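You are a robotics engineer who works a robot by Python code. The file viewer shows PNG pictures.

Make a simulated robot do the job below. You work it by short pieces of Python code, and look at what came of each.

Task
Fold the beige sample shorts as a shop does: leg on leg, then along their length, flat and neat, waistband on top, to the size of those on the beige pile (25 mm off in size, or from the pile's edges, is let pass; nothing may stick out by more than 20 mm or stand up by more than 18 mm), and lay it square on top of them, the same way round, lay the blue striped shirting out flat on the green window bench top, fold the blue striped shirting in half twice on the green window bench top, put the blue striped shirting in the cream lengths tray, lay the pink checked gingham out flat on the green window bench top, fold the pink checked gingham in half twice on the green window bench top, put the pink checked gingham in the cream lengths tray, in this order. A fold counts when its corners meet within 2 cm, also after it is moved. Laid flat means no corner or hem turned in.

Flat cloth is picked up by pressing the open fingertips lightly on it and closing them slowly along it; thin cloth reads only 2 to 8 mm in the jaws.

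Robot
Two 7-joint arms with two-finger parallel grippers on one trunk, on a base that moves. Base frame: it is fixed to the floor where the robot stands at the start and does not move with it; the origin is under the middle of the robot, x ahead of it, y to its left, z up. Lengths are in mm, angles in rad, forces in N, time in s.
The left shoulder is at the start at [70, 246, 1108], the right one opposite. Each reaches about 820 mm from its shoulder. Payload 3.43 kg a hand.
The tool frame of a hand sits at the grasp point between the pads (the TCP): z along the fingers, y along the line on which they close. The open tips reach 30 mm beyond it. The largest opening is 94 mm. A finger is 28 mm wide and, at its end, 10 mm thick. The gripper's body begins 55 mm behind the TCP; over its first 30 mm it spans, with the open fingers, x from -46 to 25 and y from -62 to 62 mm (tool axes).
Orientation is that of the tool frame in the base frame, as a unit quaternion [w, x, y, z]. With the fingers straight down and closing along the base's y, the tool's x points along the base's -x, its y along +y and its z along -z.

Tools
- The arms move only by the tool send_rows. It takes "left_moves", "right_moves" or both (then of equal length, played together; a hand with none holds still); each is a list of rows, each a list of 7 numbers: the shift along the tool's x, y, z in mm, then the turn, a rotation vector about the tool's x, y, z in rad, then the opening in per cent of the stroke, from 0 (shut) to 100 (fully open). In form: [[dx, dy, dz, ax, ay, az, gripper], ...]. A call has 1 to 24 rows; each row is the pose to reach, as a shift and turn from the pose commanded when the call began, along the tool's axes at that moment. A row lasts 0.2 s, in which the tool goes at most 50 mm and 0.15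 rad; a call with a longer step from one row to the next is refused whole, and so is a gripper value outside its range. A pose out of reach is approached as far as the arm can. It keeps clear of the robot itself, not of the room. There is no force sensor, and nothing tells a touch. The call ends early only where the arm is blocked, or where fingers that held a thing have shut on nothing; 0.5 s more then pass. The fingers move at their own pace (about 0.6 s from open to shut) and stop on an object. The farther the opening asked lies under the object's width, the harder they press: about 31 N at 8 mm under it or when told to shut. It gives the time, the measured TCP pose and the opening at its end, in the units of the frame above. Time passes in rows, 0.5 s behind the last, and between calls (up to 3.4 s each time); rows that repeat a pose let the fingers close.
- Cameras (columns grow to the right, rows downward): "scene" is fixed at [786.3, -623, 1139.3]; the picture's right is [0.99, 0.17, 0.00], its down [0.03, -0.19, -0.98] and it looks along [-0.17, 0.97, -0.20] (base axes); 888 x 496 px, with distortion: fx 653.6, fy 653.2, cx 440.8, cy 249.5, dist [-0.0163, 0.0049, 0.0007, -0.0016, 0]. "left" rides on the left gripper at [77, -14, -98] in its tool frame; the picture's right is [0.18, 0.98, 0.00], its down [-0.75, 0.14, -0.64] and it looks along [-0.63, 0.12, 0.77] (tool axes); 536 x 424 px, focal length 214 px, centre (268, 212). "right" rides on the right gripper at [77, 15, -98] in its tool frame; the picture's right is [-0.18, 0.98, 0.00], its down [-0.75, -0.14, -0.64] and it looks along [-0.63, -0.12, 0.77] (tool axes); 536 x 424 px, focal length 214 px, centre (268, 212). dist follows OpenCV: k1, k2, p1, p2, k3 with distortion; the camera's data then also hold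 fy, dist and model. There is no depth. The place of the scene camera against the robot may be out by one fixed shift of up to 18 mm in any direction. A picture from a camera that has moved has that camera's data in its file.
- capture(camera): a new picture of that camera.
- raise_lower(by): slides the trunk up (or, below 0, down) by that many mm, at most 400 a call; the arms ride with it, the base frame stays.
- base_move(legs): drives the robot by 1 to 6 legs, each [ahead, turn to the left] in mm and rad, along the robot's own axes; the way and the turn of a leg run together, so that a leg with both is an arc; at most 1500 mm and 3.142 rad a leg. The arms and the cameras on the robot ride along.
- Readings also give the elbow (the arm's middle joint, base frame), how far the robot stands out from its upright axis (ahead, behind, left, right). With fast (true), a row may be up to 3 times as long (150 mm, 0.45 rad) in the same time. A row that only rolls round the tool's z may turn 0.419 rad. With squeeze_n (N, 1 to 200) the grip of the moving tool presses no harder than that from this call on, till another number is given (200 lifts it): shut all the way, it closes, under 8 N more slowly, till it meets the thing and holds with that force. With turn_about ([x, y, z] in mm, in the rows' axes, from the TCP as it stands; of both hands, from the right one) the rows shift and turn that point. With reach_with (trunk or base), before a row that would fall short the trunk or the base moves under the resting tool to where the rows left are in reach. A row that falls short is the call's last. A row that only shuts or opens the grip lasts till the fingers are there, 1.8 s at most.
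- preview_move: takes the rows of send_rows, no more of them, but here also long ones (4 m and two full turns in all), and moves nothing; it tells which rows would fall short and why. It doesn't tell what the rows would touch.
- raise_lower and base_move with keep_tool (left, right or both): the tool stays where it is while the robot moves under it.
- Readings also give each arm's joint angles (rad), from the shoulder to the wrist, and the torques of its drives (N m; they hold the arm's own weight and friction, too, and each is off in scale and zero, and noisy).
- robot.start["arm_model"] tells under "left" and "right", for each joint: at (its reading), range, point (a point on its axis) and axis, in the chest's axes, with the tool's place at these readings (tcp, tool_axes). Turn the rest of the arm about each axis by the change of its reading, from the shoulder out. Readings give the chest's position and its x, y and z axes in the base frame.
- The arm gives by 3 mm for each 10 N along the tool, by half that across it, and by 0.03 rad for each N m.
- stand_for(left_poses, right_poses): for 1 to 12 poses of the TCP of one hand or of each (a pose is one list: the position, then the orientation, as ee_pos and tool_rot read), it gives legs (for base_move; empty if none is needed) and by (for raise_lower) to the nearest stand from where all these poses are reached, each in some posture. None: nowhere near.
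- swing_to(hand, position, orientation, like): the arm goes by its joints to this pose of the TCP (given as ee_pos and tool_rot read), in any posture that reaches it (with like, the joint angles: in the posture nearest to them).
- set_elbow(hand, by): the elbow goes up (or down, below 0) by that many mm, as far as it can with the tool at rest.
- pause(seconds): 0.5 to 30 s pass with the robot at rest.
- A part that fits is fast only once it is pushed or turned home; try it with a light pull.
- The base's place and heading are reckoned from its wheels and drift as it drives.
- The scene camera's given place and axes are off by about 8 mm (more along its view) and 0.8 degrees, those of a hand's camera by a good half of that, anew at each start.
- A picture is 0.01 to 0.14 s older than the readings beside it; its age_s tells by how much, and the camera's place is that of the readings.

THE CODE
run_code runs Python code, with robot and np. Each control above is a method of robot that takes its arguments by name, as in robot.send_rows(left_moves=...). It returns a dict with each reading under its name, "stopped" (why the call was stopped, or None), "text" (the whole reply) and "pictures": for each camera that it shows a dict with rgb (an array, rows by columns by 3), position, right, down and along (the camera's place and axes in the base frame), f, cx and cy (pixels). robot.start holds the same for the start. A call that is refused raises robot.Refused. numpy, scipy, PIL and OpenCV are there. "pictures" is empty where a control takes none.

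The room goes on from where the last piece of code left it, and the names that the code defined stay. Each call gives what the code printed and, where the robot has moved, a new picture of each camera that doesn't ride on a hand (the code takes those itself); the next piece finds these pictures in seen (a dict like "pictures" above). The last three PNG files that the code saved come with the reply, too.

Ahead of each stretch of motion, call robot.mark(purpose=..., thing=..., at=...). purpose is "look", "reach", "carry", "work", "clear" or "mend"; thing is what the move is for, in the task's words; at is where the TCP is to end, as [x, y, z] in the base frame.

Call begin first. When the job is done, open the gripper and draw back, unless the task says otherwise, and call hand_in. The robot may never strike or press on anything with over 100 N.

Request:
begin()

```text
The code runs in /workdir/runs/start0.
time: 0.0
left_ee_pos: [366.6, 435.3, 1080.7]
left_tool_rot: [0.0, 0.0, 1.0, 0.0]
left_opening: 94.0
left_joint angles: [2.824, -0.319, -0.84, 2.005, 0.887, -1.414, -0.579]
left_joint torques: [9.87, -1.69, -3.89, -6.6, -0.02, -0.03, 0.06]
left_elbow: [177.0, 176.0, 1370.0]
right_ee_pos: [358.2, 17.2, 1107.5]
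right_tool_rot: [-0.001, 0.001, 1.0, 0.001]
right_opening: 94.0
right_joint angles: [2.653, 0.215, 1.094, 1.808, -0.08, -1.571, 1.642]
right_joint torques: [14.44, 4.17, 3.11, -7.2, 0.06, 0.0, -0.05]
right_elbow: [217.0, -282.0, 1357.0]
trunk travel left (down, up): [-688.0, 152.0]
robot x, y, heading: [1.2, 0.1, 0.003]
stands out: [420.0, 270.0, 500.0, 340.0]
chest position: [0.2, -0.0, 1108.0]
chest axes: [[1.0, 0.0, -0.0002], [0.0, 1.0, 0.0], [0.0002, 0.0, 1.0]]
at 0 s; pictures: scene
```

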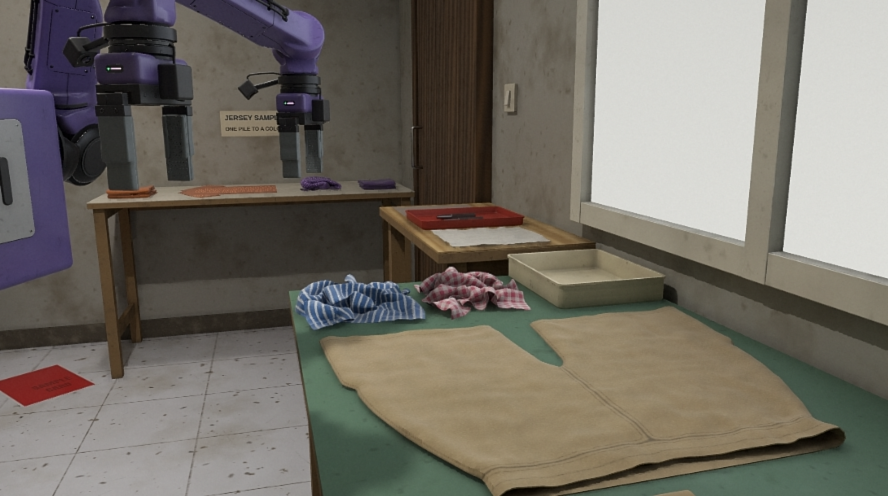

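```python
import numpy as np, json
from PIL import Image
print(robot.start.keys())
for k,v in robot.start.items():
    if k not in('pictures','text'): print(k, v)
print({k:(v if k!='rgb' else v.shape) for k,v in robot.start['pictures']['scene'].items()})
def cap(c,name=None,s=2):
    r=robot.capture(camera=c)
    p=r['pictures'][c]
    im=Image.fromarray(p['rgb'])
    im.resize((im.width*s,im.height*s),Image.LANCZOS).save((name or c)+'.png')
    return p
L0=cap('left');R0=cap('right');S0=cap('scene')
print({k:(v if k!='rgb' else v.shape) for k,v in L0.items()})
```

```text
dict_keys(['stopped', 'text', 'time', 'left_ee_pos', 'left_tool_rot', 'left_opening', 'left_joint angles', 'left_joint torques', 'left_elbow', 'right_ee_pos', 'right_tool_rot', 'right_opening', 'right_joint angles', 'right_joint torques', 'right_elbow', 'trunk travel left (down, up)', 'robot x, y, heading', 'stands out', 'chest position', 'chest axes', 'pictures', 'arm_model'])
stopped None
time 0.0
left_ee_pos [366.6, 435.3, 1080.7]
left_tool_rot [0.0, 0.0, 1.0, 0.0]
left_opening 94.0
left_joint angles [2.824, -0.319, -0.84, 2.005, 0.887, -1.414, -0.579]
left_joint torques [9.87, -1.69, -3.89, -6.6, -0.02, -0.03, 0.06]
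left_elbow [177.0, 176.0, 1370.0]
right_ee_pos [358.2, 17.2, 1107.5]
right_tool_rot [-0.001, 0.001, 1.0, 0.001]
right_opening 94.0
right_joint angles [2.653, 0.215, 1.094, 1.808, -0.08, -1.571, 1.642]
right_joint torques [14.44, 4.17, 3.11, -7.2, 0.06, 0.0, -0.05]
right_elbow [217.0, -282.0, 1357.0]
trunk travel left (down, up) [-688.0, 152.0]
robot x, y, heading [1.2, 0.1, 0.003]
stands out [420.0, 270.0, 500.0, 340.0]
chest position [0.2, -0.0, 1108.0]
chest axes [[1.0, 0.0, -0.0002], [0.0, 1.0, 0.0], [0.0002, 0.0, 1.0]]
arm_model {'left': {'at': [2.82394, -0.31905, -0.83933, 2.00573, 0.88628, -1.41354, -0.57875], 'range': [[-1.15192, 2.96706], [-0.40143, 2.56563], [-2.56563, 2.56563], [0.03491, 2.51327], [-2.86234, 2.86234], [-2.86234, 2.86234], [-3.00197, 3.00197]], 'point': [[69.8, 177.1, 0.1], [69.8, 246.3, 0.1], [95.5, 219.0, 78.4], [176.6, 176.4, 261.7], [248.7, 259.5, 246.7], [366.2, 435.4, 162.9], [366.2, 435.3, 107.9]], 'axis': [[0.0, -1.0, 0.0], [-0.95, 0.0, 0.3122], [-0.2965, 0.3136, -0.9021], [-0.6415, 0.6343, 0.4313], [-0.5167, -0.773, 0.3682], [0.4732, -0.725, 0.5005], [0.0003, 0.0006, 1.0]], 'slides': [False, False, False, False, False, False, False], 'tcp': [366.2, 435.2, -27.1], 'tool_axes': [[-1.0, 0.0008, 0.0003], [0.0008, 1.0, -0.0006], [-0.0003, -0.0006, -1.0]]}, 'right': {'at': [2.65342, 0.21433, 1.09485, 1.80834, -0.08011, -1.57045, 1.64235], 'range': [[-1.15192, 2.96706], [-0.40143, 2.56563], [-2.56563, 2.56563], [0.03491, 2.51327], [-2.86234, 2.86234], [-2.86234, 2.86234], [-3.00197, 3.00197]], 'point': [[69.8, -177.1, 0.1], [69.8, -246.3, 0.1], [109.6, -264.8, 75.1], [217.0, -282.1, 248.6], [273.5, -186.5, 246.4], [358.0, 16.9, 189.7], [358.0, 17.0, 134.7]], 'axis': [[0.0, -1.0, 0.0], [0.8833, 0.0, -0.4688], [0.458, -0.2128, 0.8631], [-0.7394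, 0.4477, 0.5028], [0.3718, 0.8942, -0.2495], [0.8631, 0.0606, -0.5014], [-0.0015, 0.0017, -1.0]], 'slides': [False, False, False, False, False, False, False], 'tcp': [357.8, 17.2, -0.3], 'tool_axes': [[-1.0, 0.0026, 0.0015], [0.0026, 1.0, 0.0017], [-0.0015, 0.0017, -1.0]]}}
{'position': array([ 786.3, -623. , 1139.3]), 'right': array([0.9857, 0.1684, 0.    ]), 'down': array([ 0.0331, -0.1936, -0.9805]), 'along': array([-0.1652,  0.9665, -0.1964]), 'f': 653.6, 'cx': 440.8, 'cy': 249.5, 'fy': 653.2, 'dist': array([-0.0163,  0.0049,  0.0007, -0.0016,  0.    ]), 'model': 'radial', 'age_s': 0.091, 'rgb': (496, 888, 3)}
{'position': array([ 290.2,  420.3, 1178.8]), 'right': array([-0.1839,  0.983 , -0.0023]), 'down': array([0.7538, 0.1425, 0.6415]), 'along': array([ 0.6309,  0.1162, -0.7671]), 'f': 214.5, 'cx': 268.0, 'cy': 212.0, 'age_s': 0.114, 'rgb': (424, 536, 3)}
at 0 s; pictures: left.png, right.png, scene.png
```

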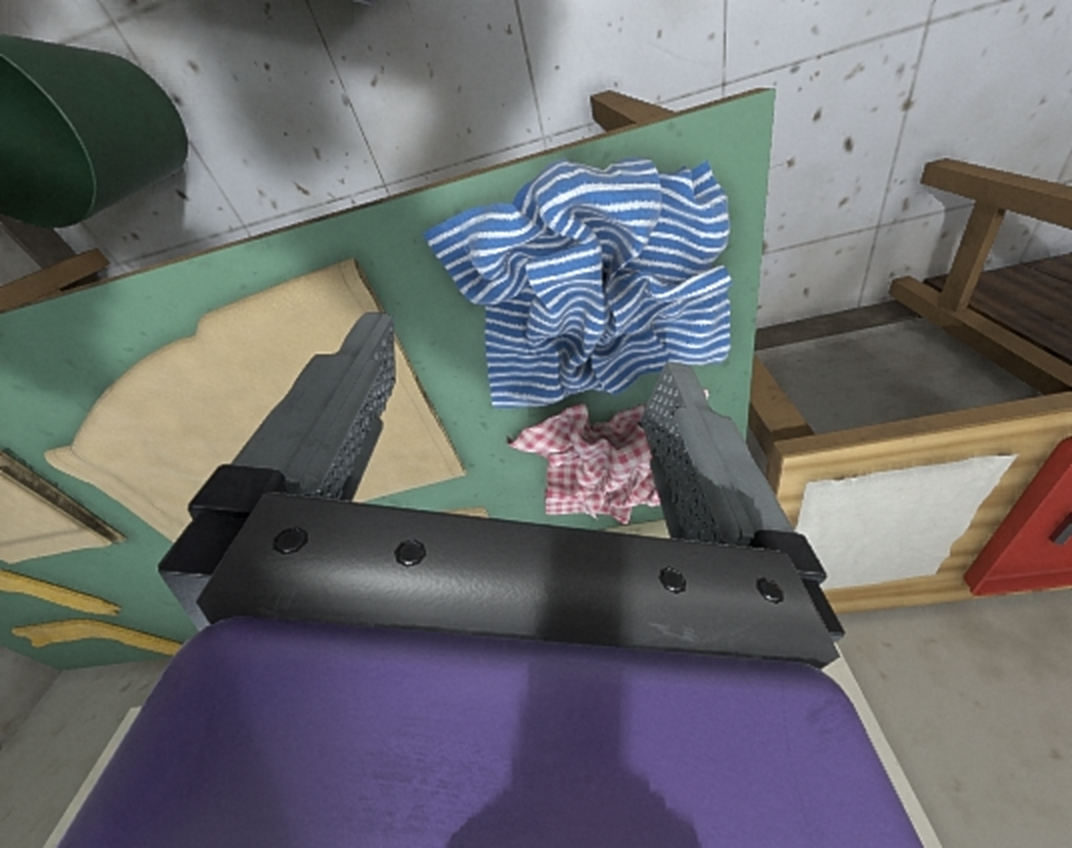

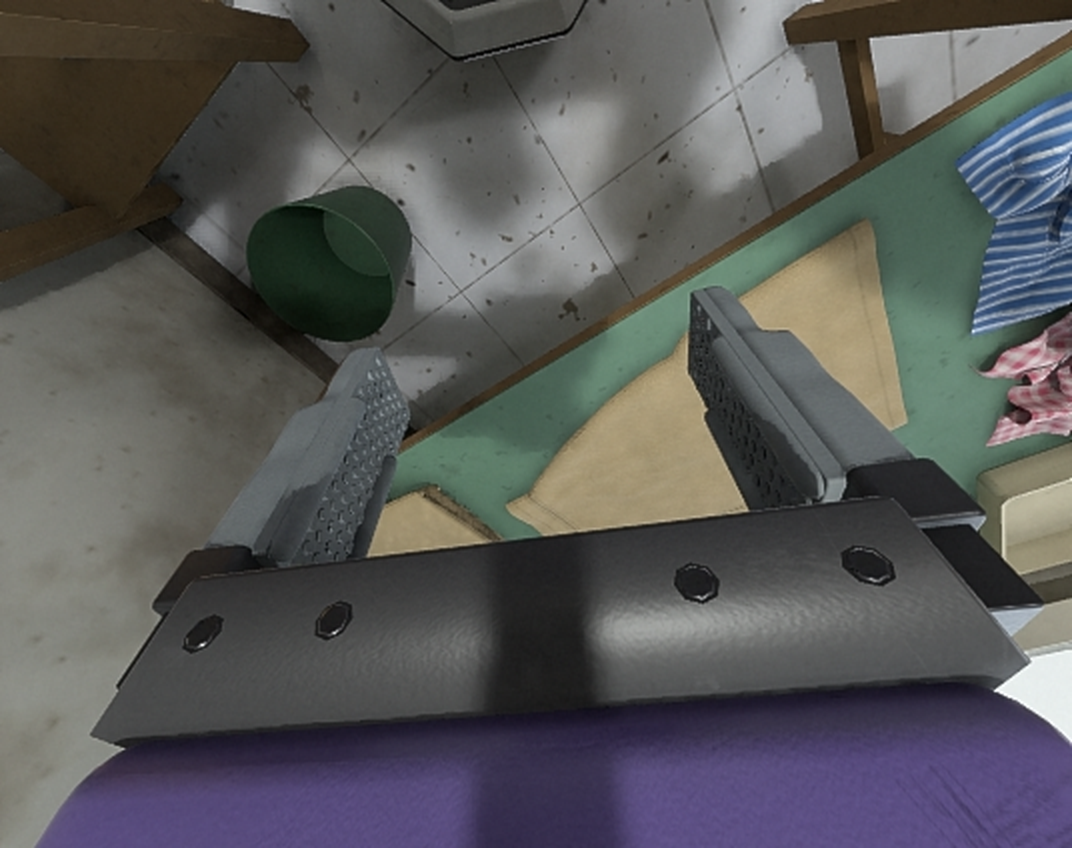

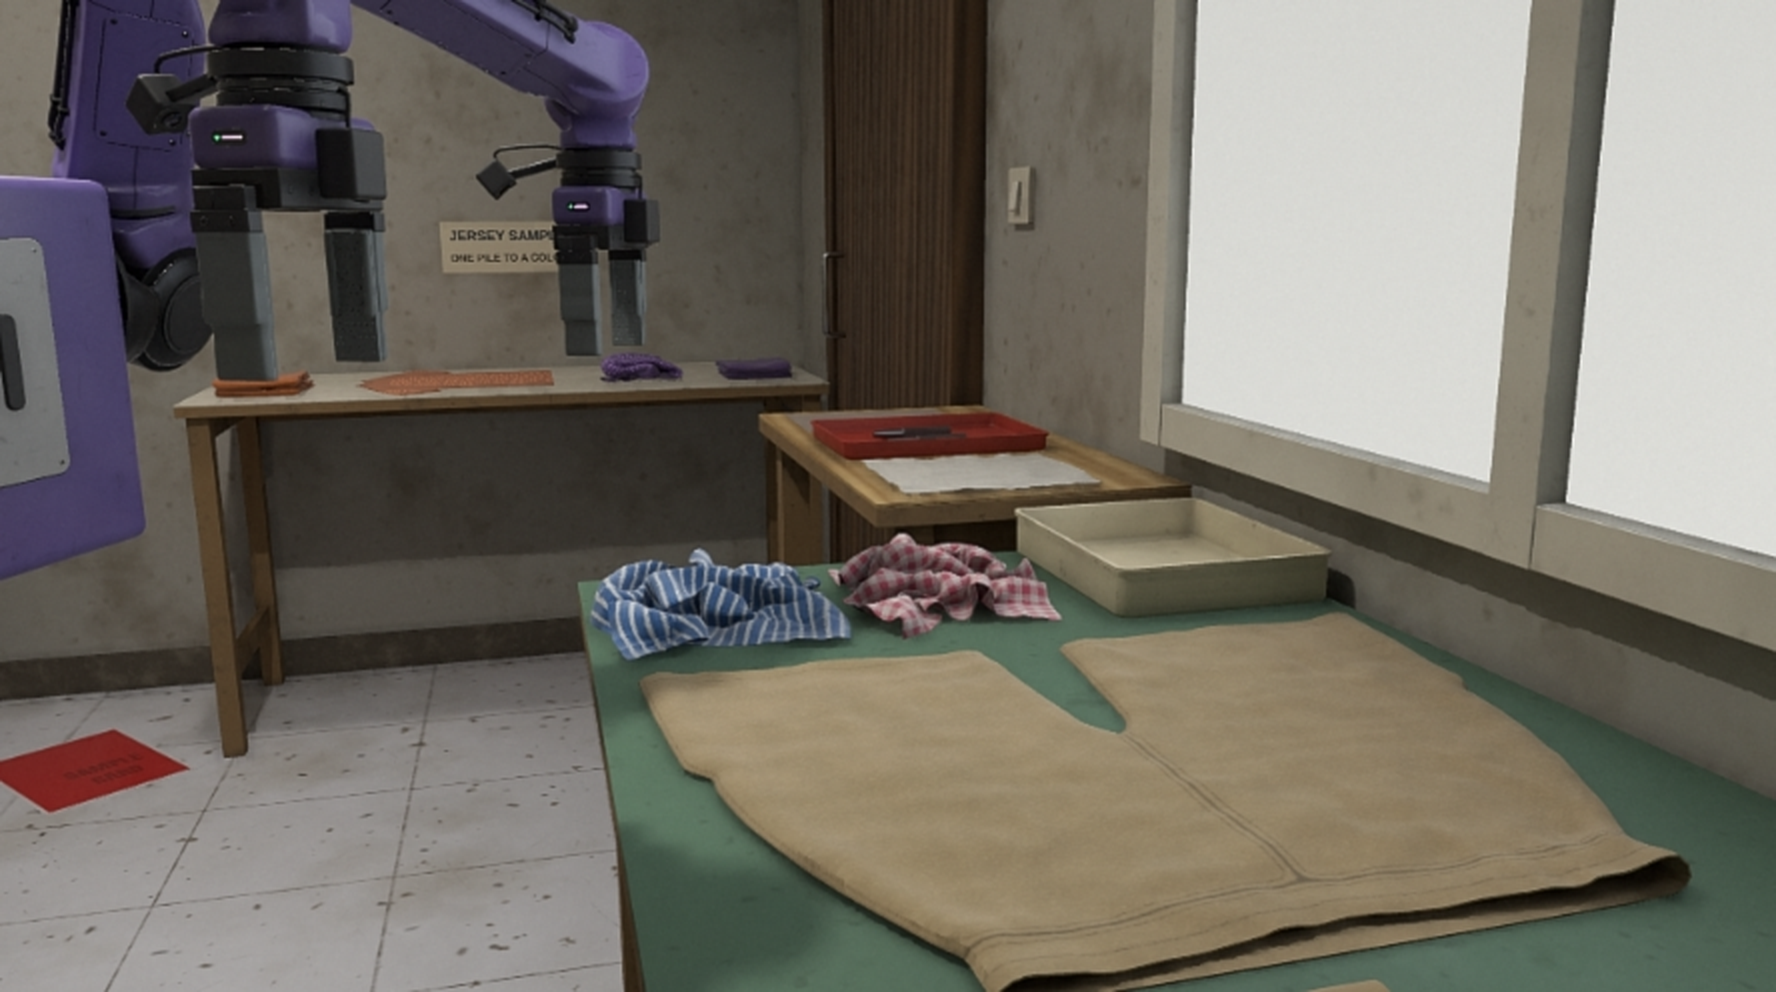

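```python
import cv2
def ray(p,u,v):
    if 'dist' in p:
        K=np.array([[p['f'],0,p['cx']],[0,p['fy'],p['cy']],[0,0,1]])
        x,y=cv2.undistortPoints(np.array([[[u,v]]],float),K,np.array(p['dist'],float))[0,0]
    else:
        x=(u-p['cx'])/p['f'];y=(v-p['cy'])/p['f']
    d=np.array(p['along'])+x*np.array(p['right'])+y*np.array(p['down'])
    return np.array(p['position'],float),d/np.linalg.norm(d)
def onz(p,u,v,z,s=1):
    o,d=ray(p,(u+.5)/s-.5 if s!=1 else u,(v+.5)/s-.5 if s!=1 else v); return o+d*(z-o[2])/d[2]
def tri(obs,s=1):
    A=np.zeros((3,3));b=np.zeros(3);rs=[]
    for p,u,v in obs:
        o,d=ray(p,(u+.5)/s-.5,(v+.5)/s-.5);M=np.eye(3)-np.outer(d,d);A+=M;b+=M@o;rs.append((o,M))
    X=np.linalg.solve(A,b)
    return X.round(1),[round(float(np.linalg.norm(M@(X-o))),1) for o,M in rs]
def proj(p,X):
    X=np.atleast_2d(X)-p['position']
    z=X@p['along'];x=X@p['right']/z;y=X@p['down']/z
    if 'dist' in p:
        k1,k2,p1,p2,k3=p['dist'];r2=x*x+y*y;q=1+k1*r2+k2*r2**2
        x,y=x*q+2*p1*x*y+p2*(r2+2*x*x),y*q+p1*(r2+2*y*y)+2*p2*x*y
    return np.c_[x*p['f']+p['cx'],y*p.get('fy',p['f'])+p['cy']],z
print(tri([(L0,773,89),(S0,580,582)],2))
print(tri([(L0,355,259),(R0,869,220),(S0,641,678)],2))
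print(tri([(L0,355,259),(R0,869,220)],2))
print(tri([(L0,467,474),(R0,906,423),(S0,981,651)],2))
print(tri([(L0,467,474),(R0,906,423)],2))
print(tri([(L0,45,455),(R0,506,505)],2))
print(tri([(L0,492,406),(R0,973,333),(S0,850,637)],2))
print(tri([(L0,492,406),(R0,973,333)],2))
print(tri([(L0,426,233),(R0,957,163),(S0,627,659)],2))
print(tri([(L0,426,233),(R0,957,163)],2))
```

```text
(array([271.8, 583.5, 799. ]), [0.6, 0.6])
(array([439.4, 293.6, 808. ]), [4.2, 5.2, 2.5])
(array([436.6, 293. , 813.8]), [3.8, 3.8])
(array([691.6, 408. , 806. ]), [2.1, 2.8, 1.5])
(array([686.1, 406.2, 811. ]), [0.7, 0.7])
(array([ 757.6, -103. ,  801.4]), [1.6, 1.6])
(array([575.7, 428.5, 807.3]), [5.1, 6.9, 3.9])
(array([566. , 423.8, 819.2]), [2.9, 2.9])
(array([407.5, 351.5, 803.9]), [4.8, 5.6, 3.0])
(array([405.2, 350.5, 811.4]), [4.0, 4.0])
at 0 s; pictures: none, as the robot has not moved
```

```python
def top(p,z,x0,x1,y0,y1,res=1.0,grid=50,name=None,ret=False):
    # image: up=+x, left=+y
    xs=np.arange(x1,x0,-res);ys=np.arange(y1,y0,-res)
    Y,X=np.meshgrid(ys,xs)
    uv,d=proj(p,np.c_[X.ravel(),Y.ravel(),np.full(X.size,z)])
    uv[d<=1]=-100
    m=uv.reshape(X.shape+(2,)).astype(np.float32)
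    im=cv2.remap(p['rgb'],m[...,0],m[...,1],cv2.INTER_CUBIC)
    if grid:
        ov=im.copy()
        for x in range(int(np.ceil(x0/grid))*grid,int(x1)+1,grid):
            r=int(round((x1-x)/res));cv2.line(ov,(0,r),(im.shape[1],r),(255,255,0),1)
        for y in range(int(np.ceil(y0/grid))*grid,int(y1)+1,grid):
            c=int(round((y1-y)/res));cv2.line(ov,(c,0),(c,im.shape[0]),(255,255,0),1)
        im=cv2.addWeighted(im,.75,ov,.25,0)
        for x in range(int(np.ceil(x0/grid))*grid,int(x1)+1,grid):
            r=int(round((x1-x)/res));cv2.putText(im,str(x),(2,r-2),0,.4,(255,255,255),1)
        for y in range(int(np.ceil(y0/grid))*grid,int(y1)+1,grid):
            c=int(round((y1-y)/res));cv2.putText(im,str(y),(c+2,12),0,.4,(255,255,255),1)
    if name: Image.fromarray(im).save(name+'.png')
    if ret: return im
top(S0,802,200,1400,-500,900,1.25,100,'ts')
top(L0,802,200,1400,-600,900,1.25,100,'tl')
top(R0,802,200,1400,-600,900,1.25,100,'tr')
```

```text
at 0 s; pictures: ts.png, tl.png, tr.png
```

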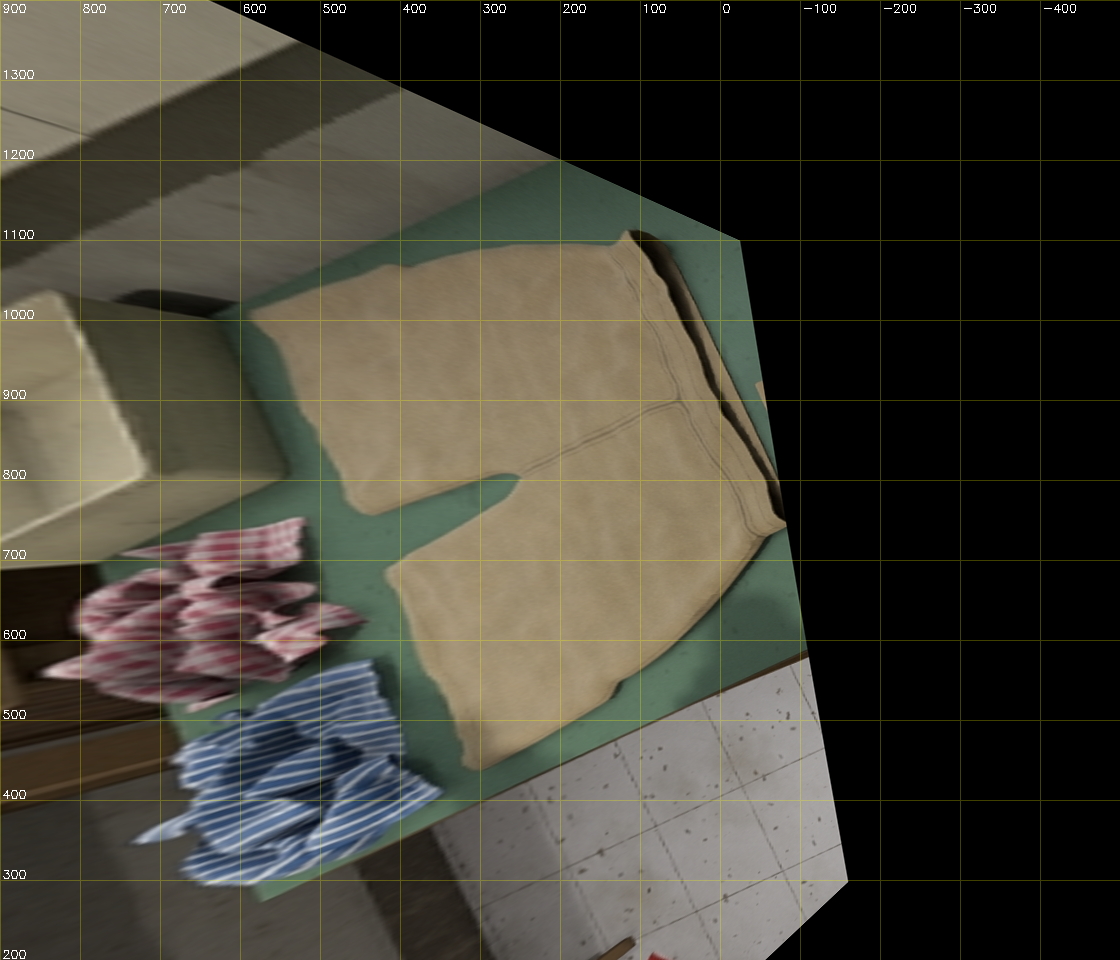

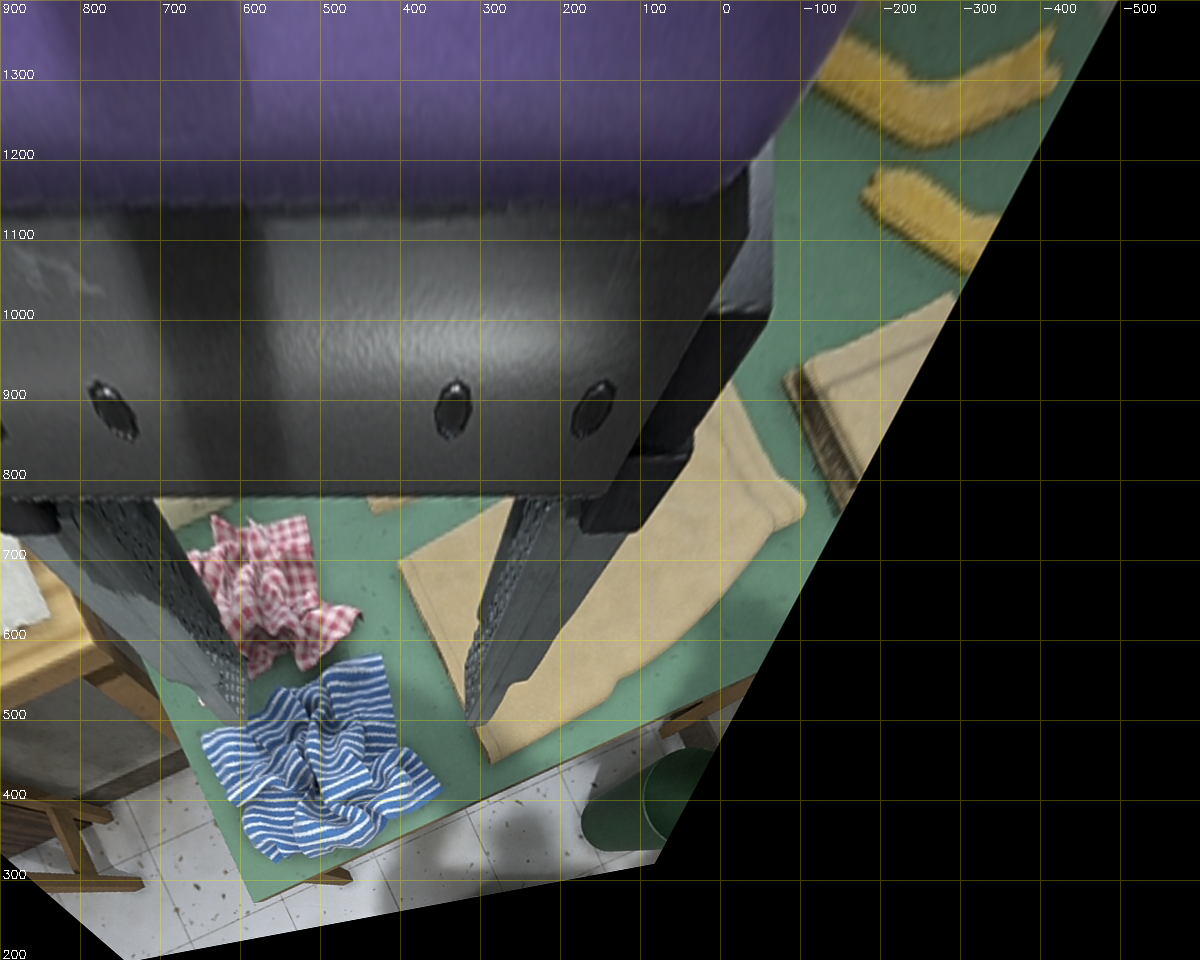

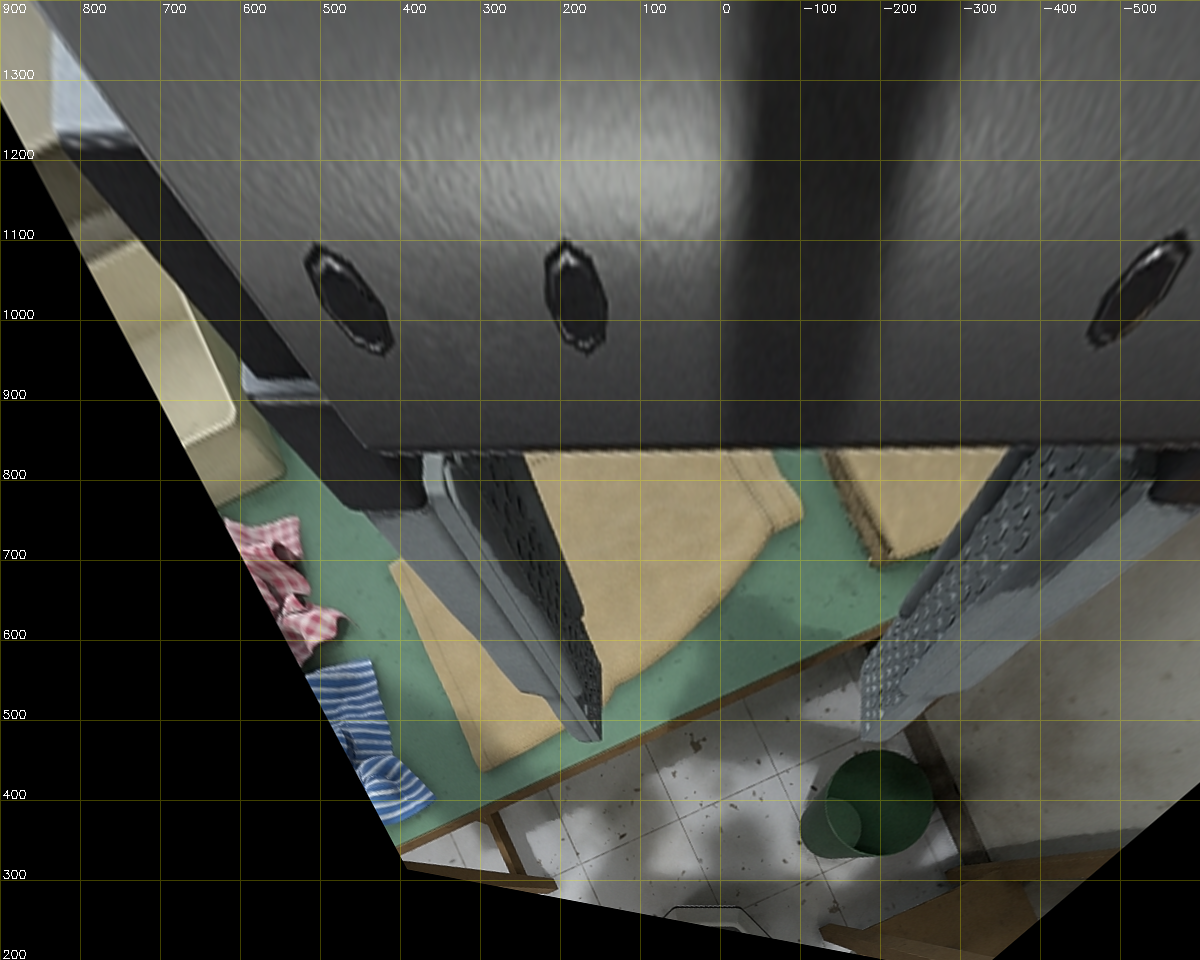

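```python
e1=onz(L0,773,89,800,2); e2=onz(L0,2,310,800,2); e3=onz(R0,410,440,800,2); e4=onz(R0,1070,40,800,2)
print(e1,e2,e3,e4)
a=onz(S0,580,582,800,2);b=onz(S0,645,990,800,2);print(a,b)
for p,q in((e1,e2),(e4,e3),(a,b)):
    d=p-q;print(np.degrees(np.arctan2(-d[0],d[1])))
TH=np.radians(24.3)
def B2W(u,v,z=None):
    c,s=np.cos(TH),np.sin(TH)
    return np.array([c*u-s*v,s*u+c*v]+([z] if z is not None else []))
def W2B(X):
    c,s=np.cos(TH),np.sin(TH);X=np.array(X,float)
    r=X.copy();r[0]=c*X[0]+s*X[1];r[1]=-s*X[0]+c*X[1];return r
def topb(p,z,x0,x1,y0,y1,res=1.0,grid=50,name=None,ret=False):
    q=dict(p)
    for k in('position','right','down','along'): q[k]=W2B(p[k])
    return top(q,z,x0,x1,y0,y1,res,grid,name,ret)
topb(R0,0,-400,1300,-1400,900,2,100,'tr')
topb(L0,0,-400,1300,-1400,900,2,100,'tl')
topb(S0,800,400,1300,-600,600,1,50,'ts')
```

```text
[272.30737239 583.34648783 800.        ] [556.98800399 -43.99173047 800.        ] [ 609.55352001 -193.60033671  800.        ] [336.95607578 404.55316908 800.        ]
[272.86674652 579.49344276 800.        ] [ 587.19388657 -104.63963538  800.        ]
24.40813413873849
24.500252761080034
24.676567600304026
at 0 s; pictures: tr.png, tl.png, ts.png
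```

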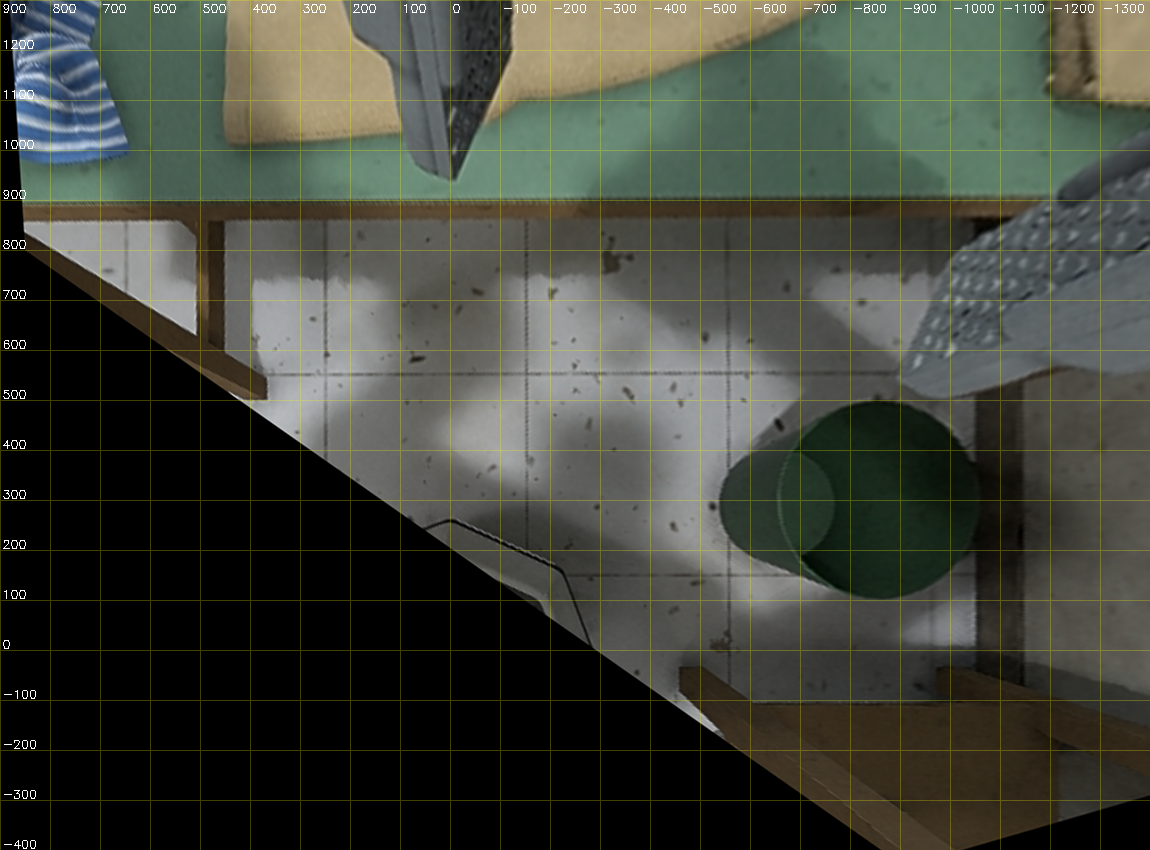

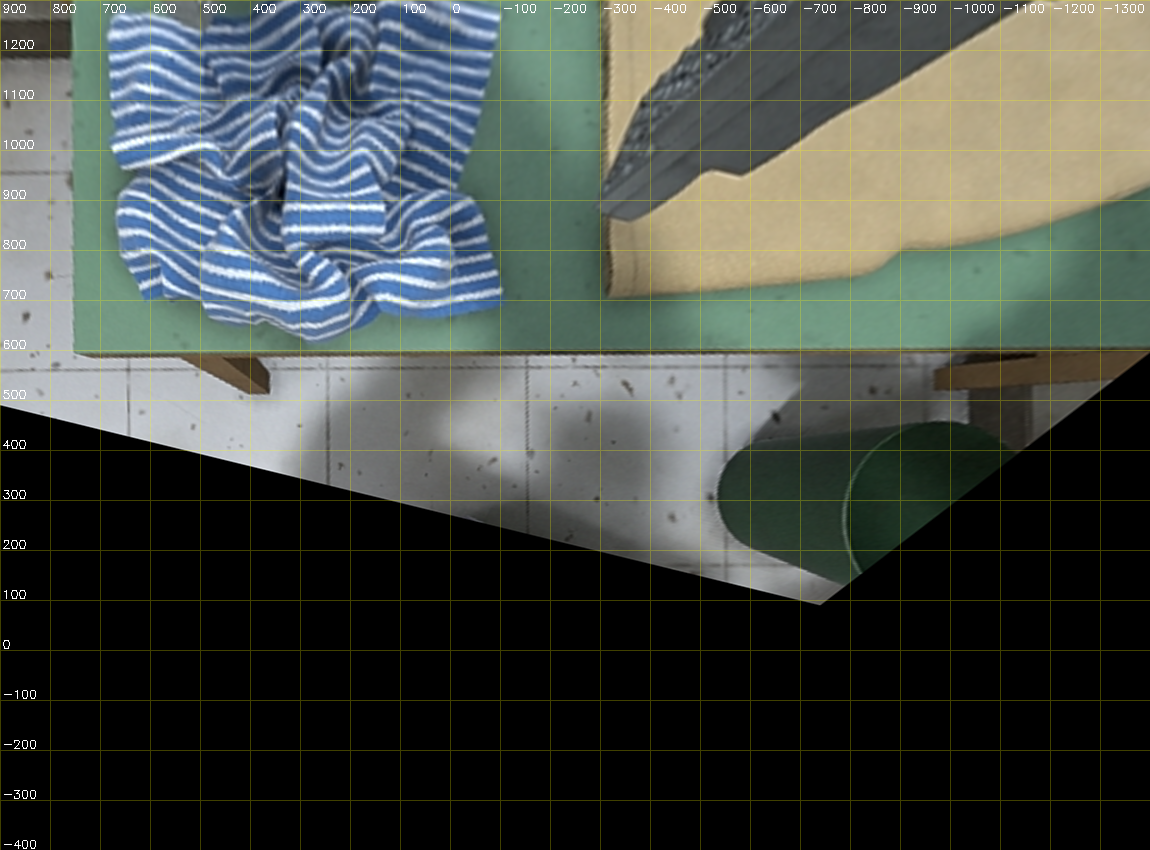

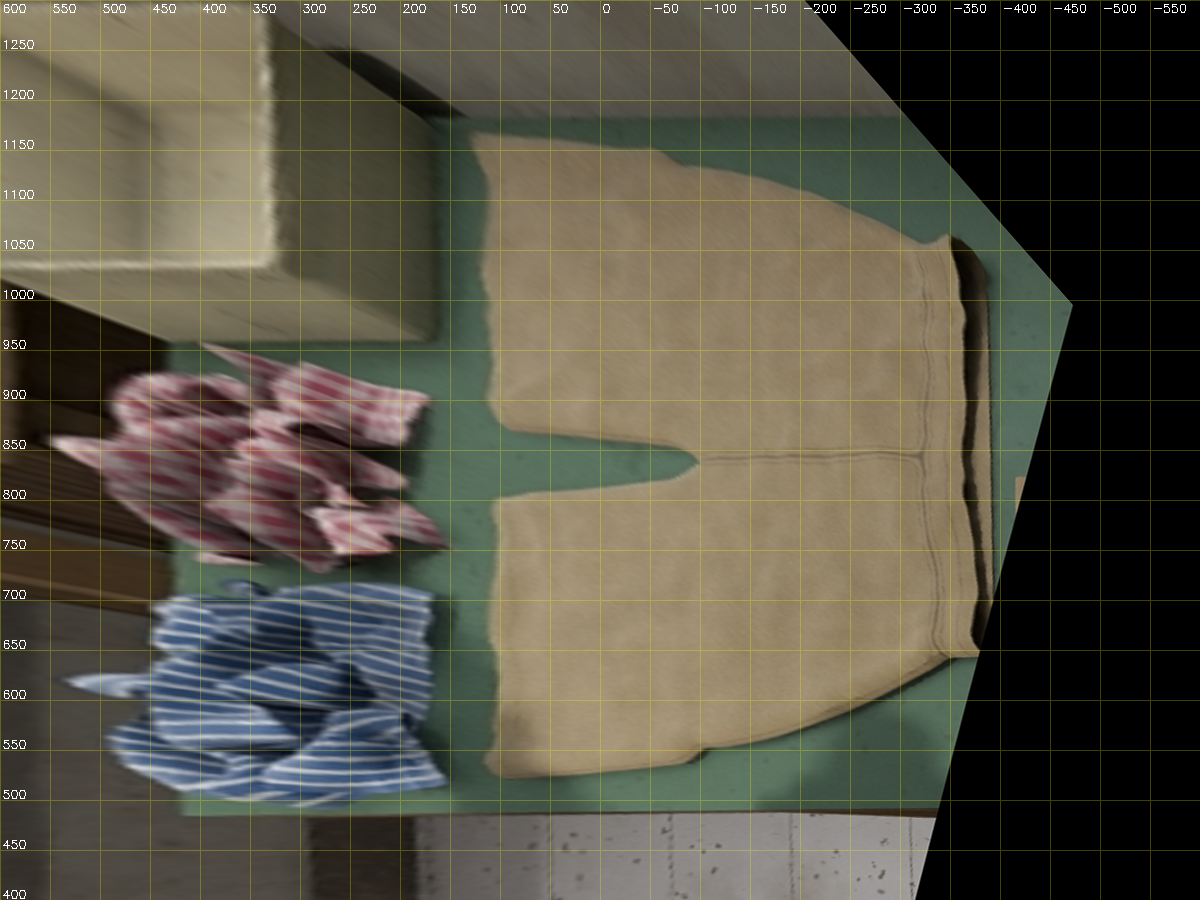

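```python
TH=np.radians(24.45)
from scipy.spatial.transform import Rotation as Rot
def crop(p,u0,v0,u1,v1,s,name):
    im=Image.fromarray(p['rgb']).crop((u0,v0,u1,v1));im.resize((im.width*s,im.height*s),Image.BICUBIC).save(name+'.png')
crop(L0,0,200,110,340,7,'a');crop(R0,170,220,290,290,8,'b')
R_down=np.array([[-1,0,0],[0,1,0],[0,0,-1.]])
def Rz(a): return Rot.from_euler('z',a,degrees=True).as_matrix()
def Ry(a): return Rot.from_euler('y',a,degrees=True).as_matrix()
def Rx(a): return Rot.from_euler('x',a,degrees=True).as_matrix()
def quat(R):
    q=Rot.from_matrix(R).as_quat();return [float(q[3]),float(q[0]),float(q[1]),float(q[2])]
def q2R(q): return Rot.from_quat([q[1],q[2],q[3],q[0]]).as_matrix()
def pw(u,v,z,Rb): return [float(x) for x in B2W(u,v,z)]+quat(Rz(np.degrees(TH))@Rb)
for u,t in((900,0),(1000,0),(1100,0),(1140,0),(1140,30),(1140,45),(1140,60)):
    try:
        r=robot.stand_for(left_poses=[pw(u,85,835,Ry(-t)@R_down)],right_poses=[pw(u-110,-375,835,Ry(-t)@R_down)])
        print(u,t,r['text'])
    except Exception as e: print(u,t,e)
```

```text
900 0 legs: [[375.0, 0.0]]
by: 0.0
1000 0 legs: [[0.0, 0.166], [456.2, 0.0], [0.0, -0.166]]
by: 0.0
1100 0 legs: [[0.0, 0.464], [503.1, 0.0], [0.0, -0.202]]
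by: -100.0
1140 0 legs: [[0.0, 0.464], [503.1, 0.0], [0.0, -0.202]]
by: -100.0
1140 30 legs: [[0.0, 0.321], [474.3, 0.0], [0.0, -0.321]]
by: -100.0
1140 45 legs: [[0.0, 0.321], [474.3, 0.0], [0.0, -0.321]]
by: 0.0
1140 60 legs: [[0.0, 0.166], [456.2, 0.0], [0.0, -0.166]]
by: 0.0
at 0 s; pictures: scene, a.png, b.png
```

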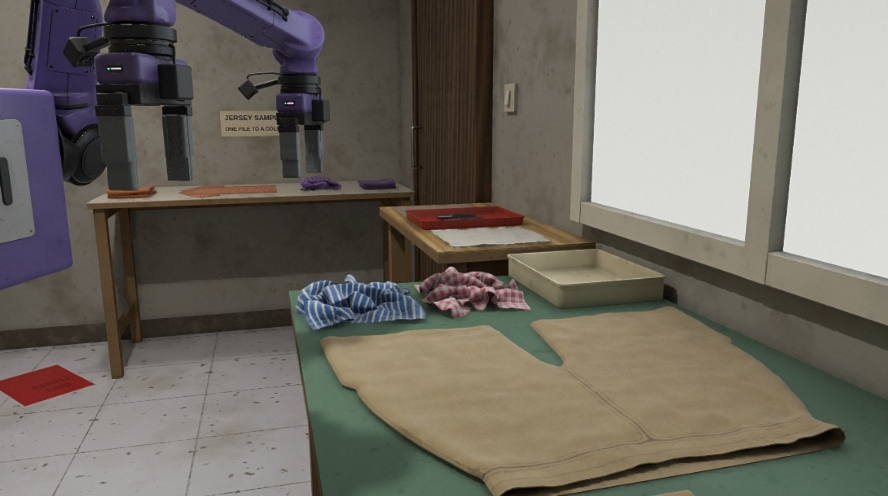

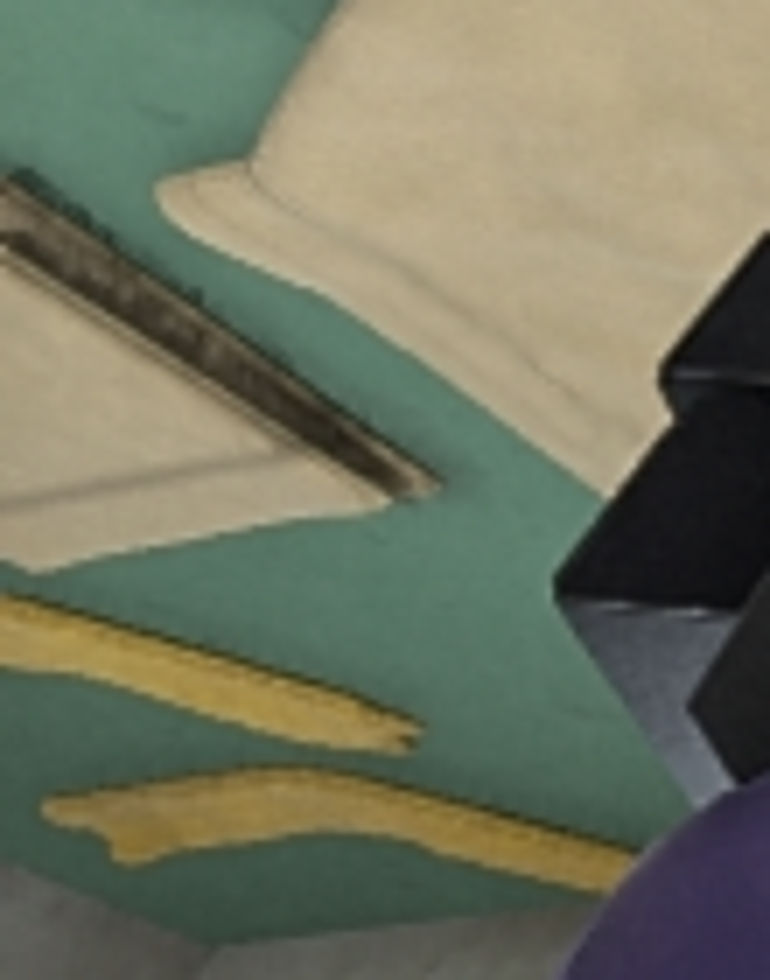

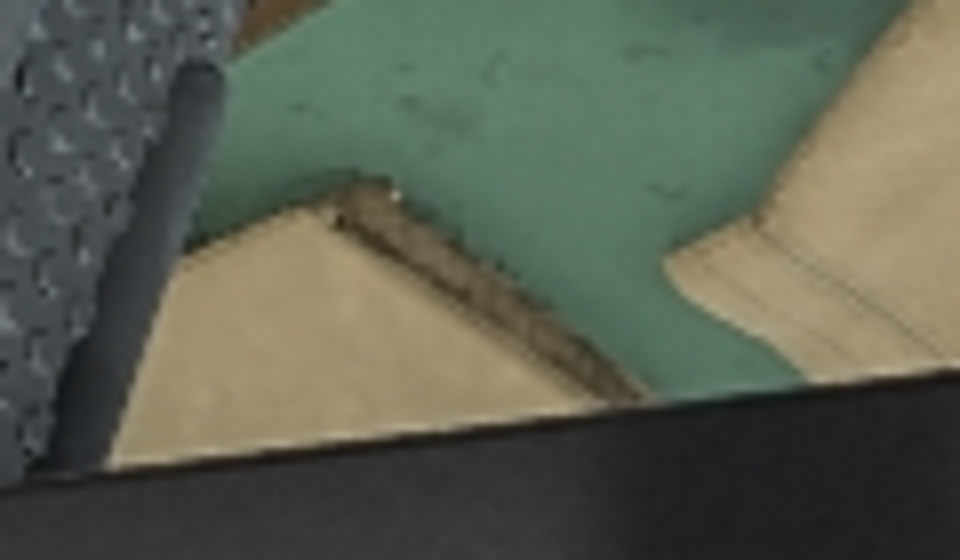

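```python
import time
RB=Rz(np.degrees(TH))
ST={}
CMD={}
def upd(r,sync=False):
    ST.update({k:v for k,v in r.items() if k not in('pictures',)})
    for h in('left','right'):
        if sync is True or (sync and h in sync):
            g=CMD[h][2] if h in CMD else 100.
            CMD[h]=[W2B(r[h+'_ee_pos']),RB.T@q2R(r[h+'_tool_rot']),g]
def meas(h): return W2B(ST[h+'_ee_pos']),RB.T@q2R(ST[h+'_tool_rot'])
def base():
    x,y,a=ST['robot x, y, heading'];return np.r_[W2B([x,y]),np.degrees(a-TH)]
def show():
    print('t',ST['time'],'stopped',ST['stopped'],'base',base().round(1),'chest z',ST['chest position'][2])
    for h in('left','right'):
        p,R=meas(h)
        print(h,p.round(1),'err',(p-CMD[h][0]).round(1),'rot err',np.round(np.degrees(Rot.from_matrix(R@CMD[h][1].T).as_rotvec()),1),'open',ST[h+'_opening'],'q',np.round(ST[h+'_joint angles'],2).tolist(),'elbow',W2B(ST[h+'_elbow']).round())
upd(robot.start,True)
robot.mark(purpose='reach',thing='beige sample shorts',at=[float(x) for x in B2W(540,85,835)])
t0=time.time()
r=robot.base_move(legs=[[0,-0.536],[140,0],[0,0.96]]);upd(r,True);show();print(time.time()-t0)
print(r['text'])
L1=cap('left');R1=cap('right')
```

```text
t 6.2 stopped None base [  78.9 -113.8   -0.2] chest z 1108.1
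left [ 445.9  318.9 1081.2] err [0. 0. 0.] rot err [0. 0. 0.] open 94.0 q [2.89, -0.26, -0.78, 2.0, 0.78, -1.37, -0.52] elbow [ 239.   77. 1379.]
right [ 436.3  -99.5 1107.6] err [0. 0. 0.] rot err [0. 0. 0.] open 94.0 q [2.66, 0.22, 1.09, 1.81, -0.08, -1.57, 1.64] elbow [ 294. -397. 1357.]
5.863797187805176
time: 6.2
left_ee_pos: [273.9, 474.8, 1081.2]
left_tool_rot: [-0.001, -0.21, 0.978, 0.0]
left_opening: 94.0
left_joint angles: [2.89, -0.258, -0.775, 2.004, 0.78, -1.374, -0.517]
left_joint torques: [9.95, -2.44, -3.19, -6.6, -0.07, 0.03, 0.07]
left_elbow: [186.0, 169.0, 1379.0]
right_ee_pos: [438.4, 90.0, 1107.6]
right_tool_rot: [-0.001, -0.209, 0.978, 0.001]
right_opening: 94.0
right_joint angles: [2.655, 0.215, 1.093, 1.808, -0.079, -1.571, 1.641]
right_joint torques: [14.64, 4.62, 3.2, -7.1, 0.09, 0.02, -0.07]
right_elbow: [432.0, -240.0, 1356.9]
trunk travel left (down, up): [-688.0, 152.0]
robot x, y, heading: [118.9, -70.9, 0.423]
stands out: [420.0, 270.0, 500.0, 340.0]
chest position: [118.7, -72.8, 1108.1]
chest axes: [[0.9115, 0.4113, -0.0002], [-0.4113, 0.9115, 0.0003], [0.0003, -0.0002, 1.0]]
at 6 s; pictures: scene, left.png, right.png
```

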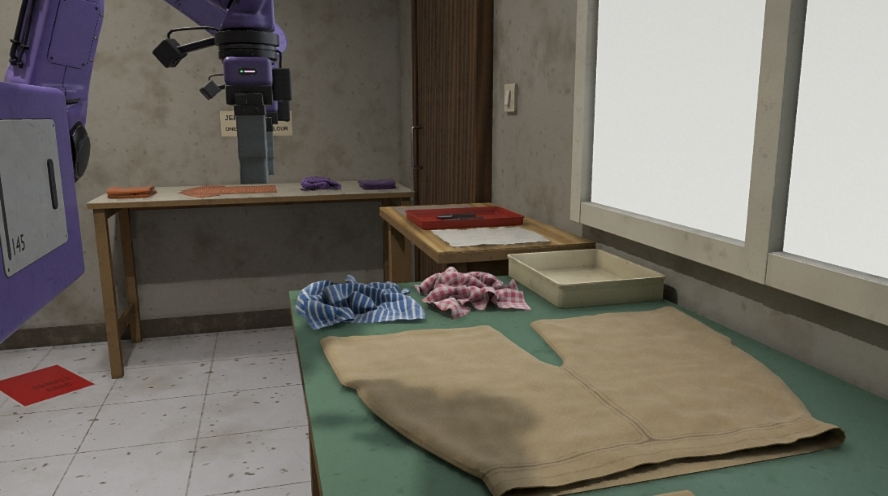

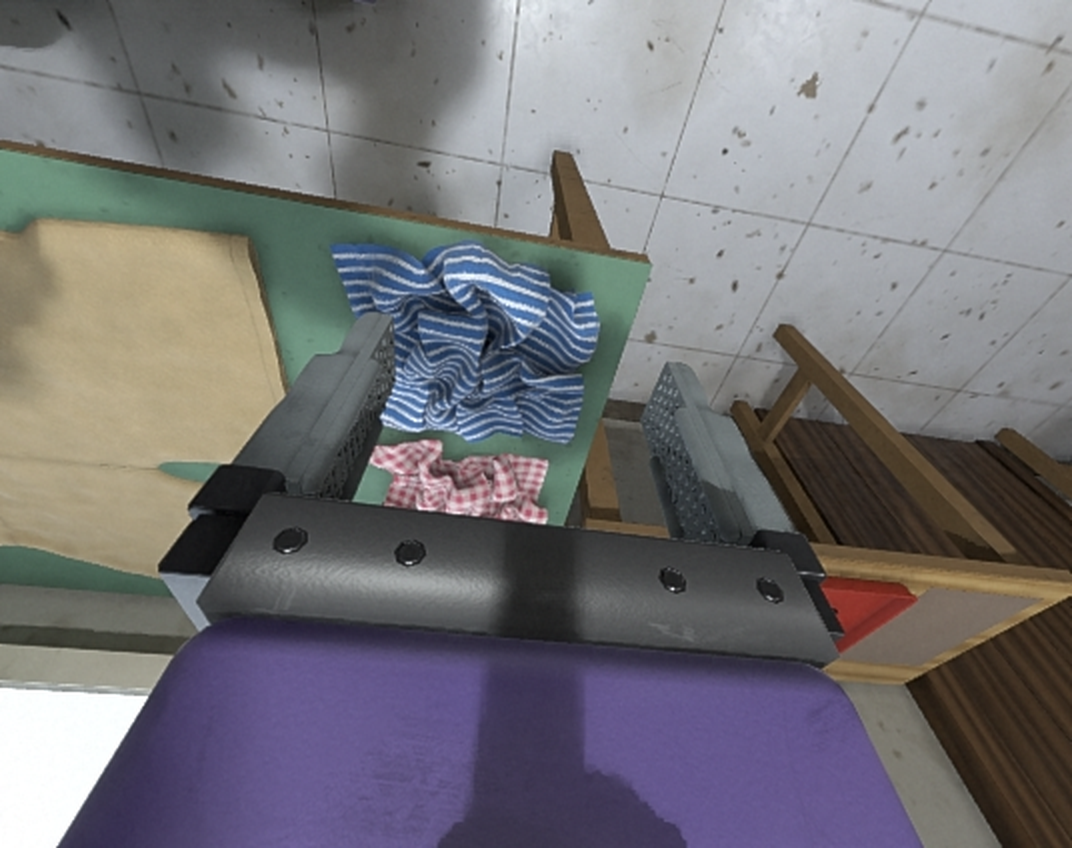

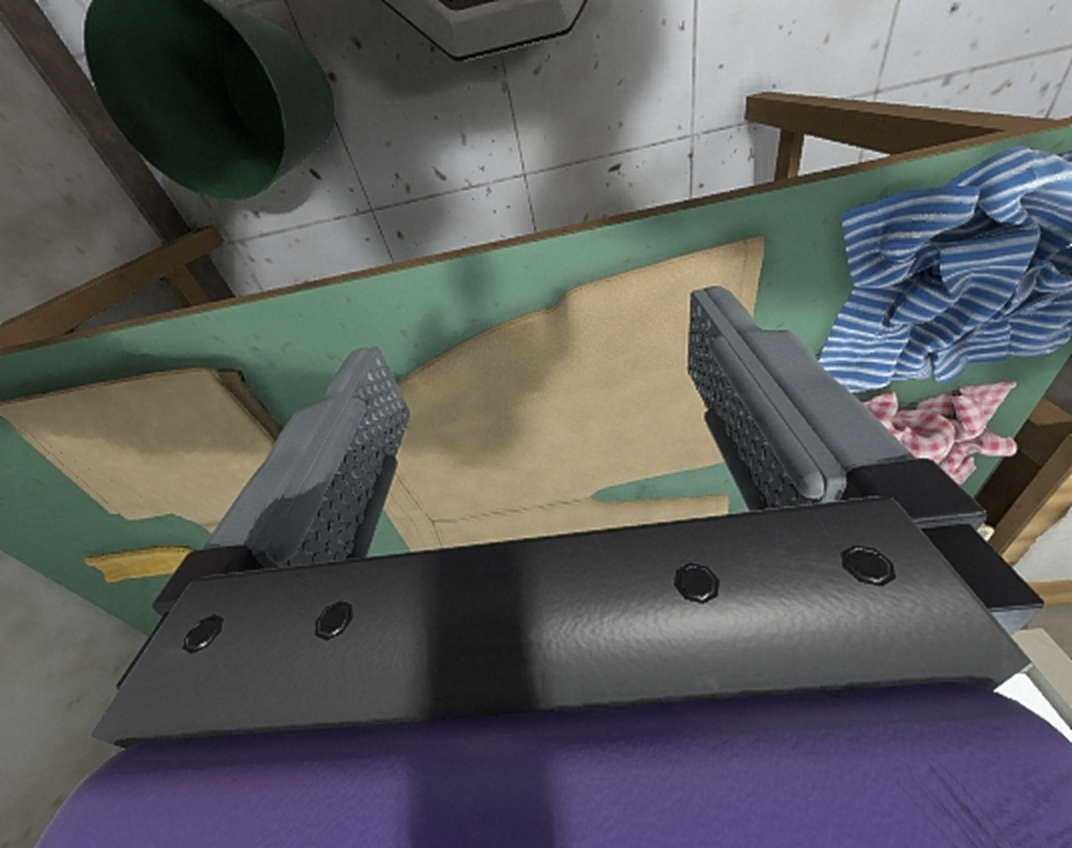

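```python
topb(R1,820,450,1100,-950,-250,0.7,50,'a')
crop(R1,0,170,160,300,7,'b')
S1=seen['scene']
for px in((70,95),(82,268),(40,303),(0,342)):
    o,d=ray(S1,*px);o=W2B(o);d=W2B(d)
    print(px,[ (o+d*(v-o[1])/d[1]).round() for v in(-114-160,-114-120,-114-80,-114)])
```

```text
(70, 95) [array([ 301., -274., 1159.]), array([ 291., -234., 1161.]), array([ 281., -194., 1162.]), array([ 261., -114., 1164.])]
(82, 268) [array([ 296., -274., 1011.]), array([ 286., -234., 1003.]), array([ 275., -194.,  995.]), array([ 254., -114.,  978.])]
(40, 303) [array([ 260., -274.,  982.]), array([ 247., -234.,  972.]), array([ 234., -194.,  962.]), array([ 209., -114.,  942.])]
(0, 342) [array([ 225., -274.,  950.]), array([ 210., -234.,  937.]), array([ 195., -194.,  925.]), array([ 165., -114.,  900.])]
at 6 s; pictures: a.png, b.png
```

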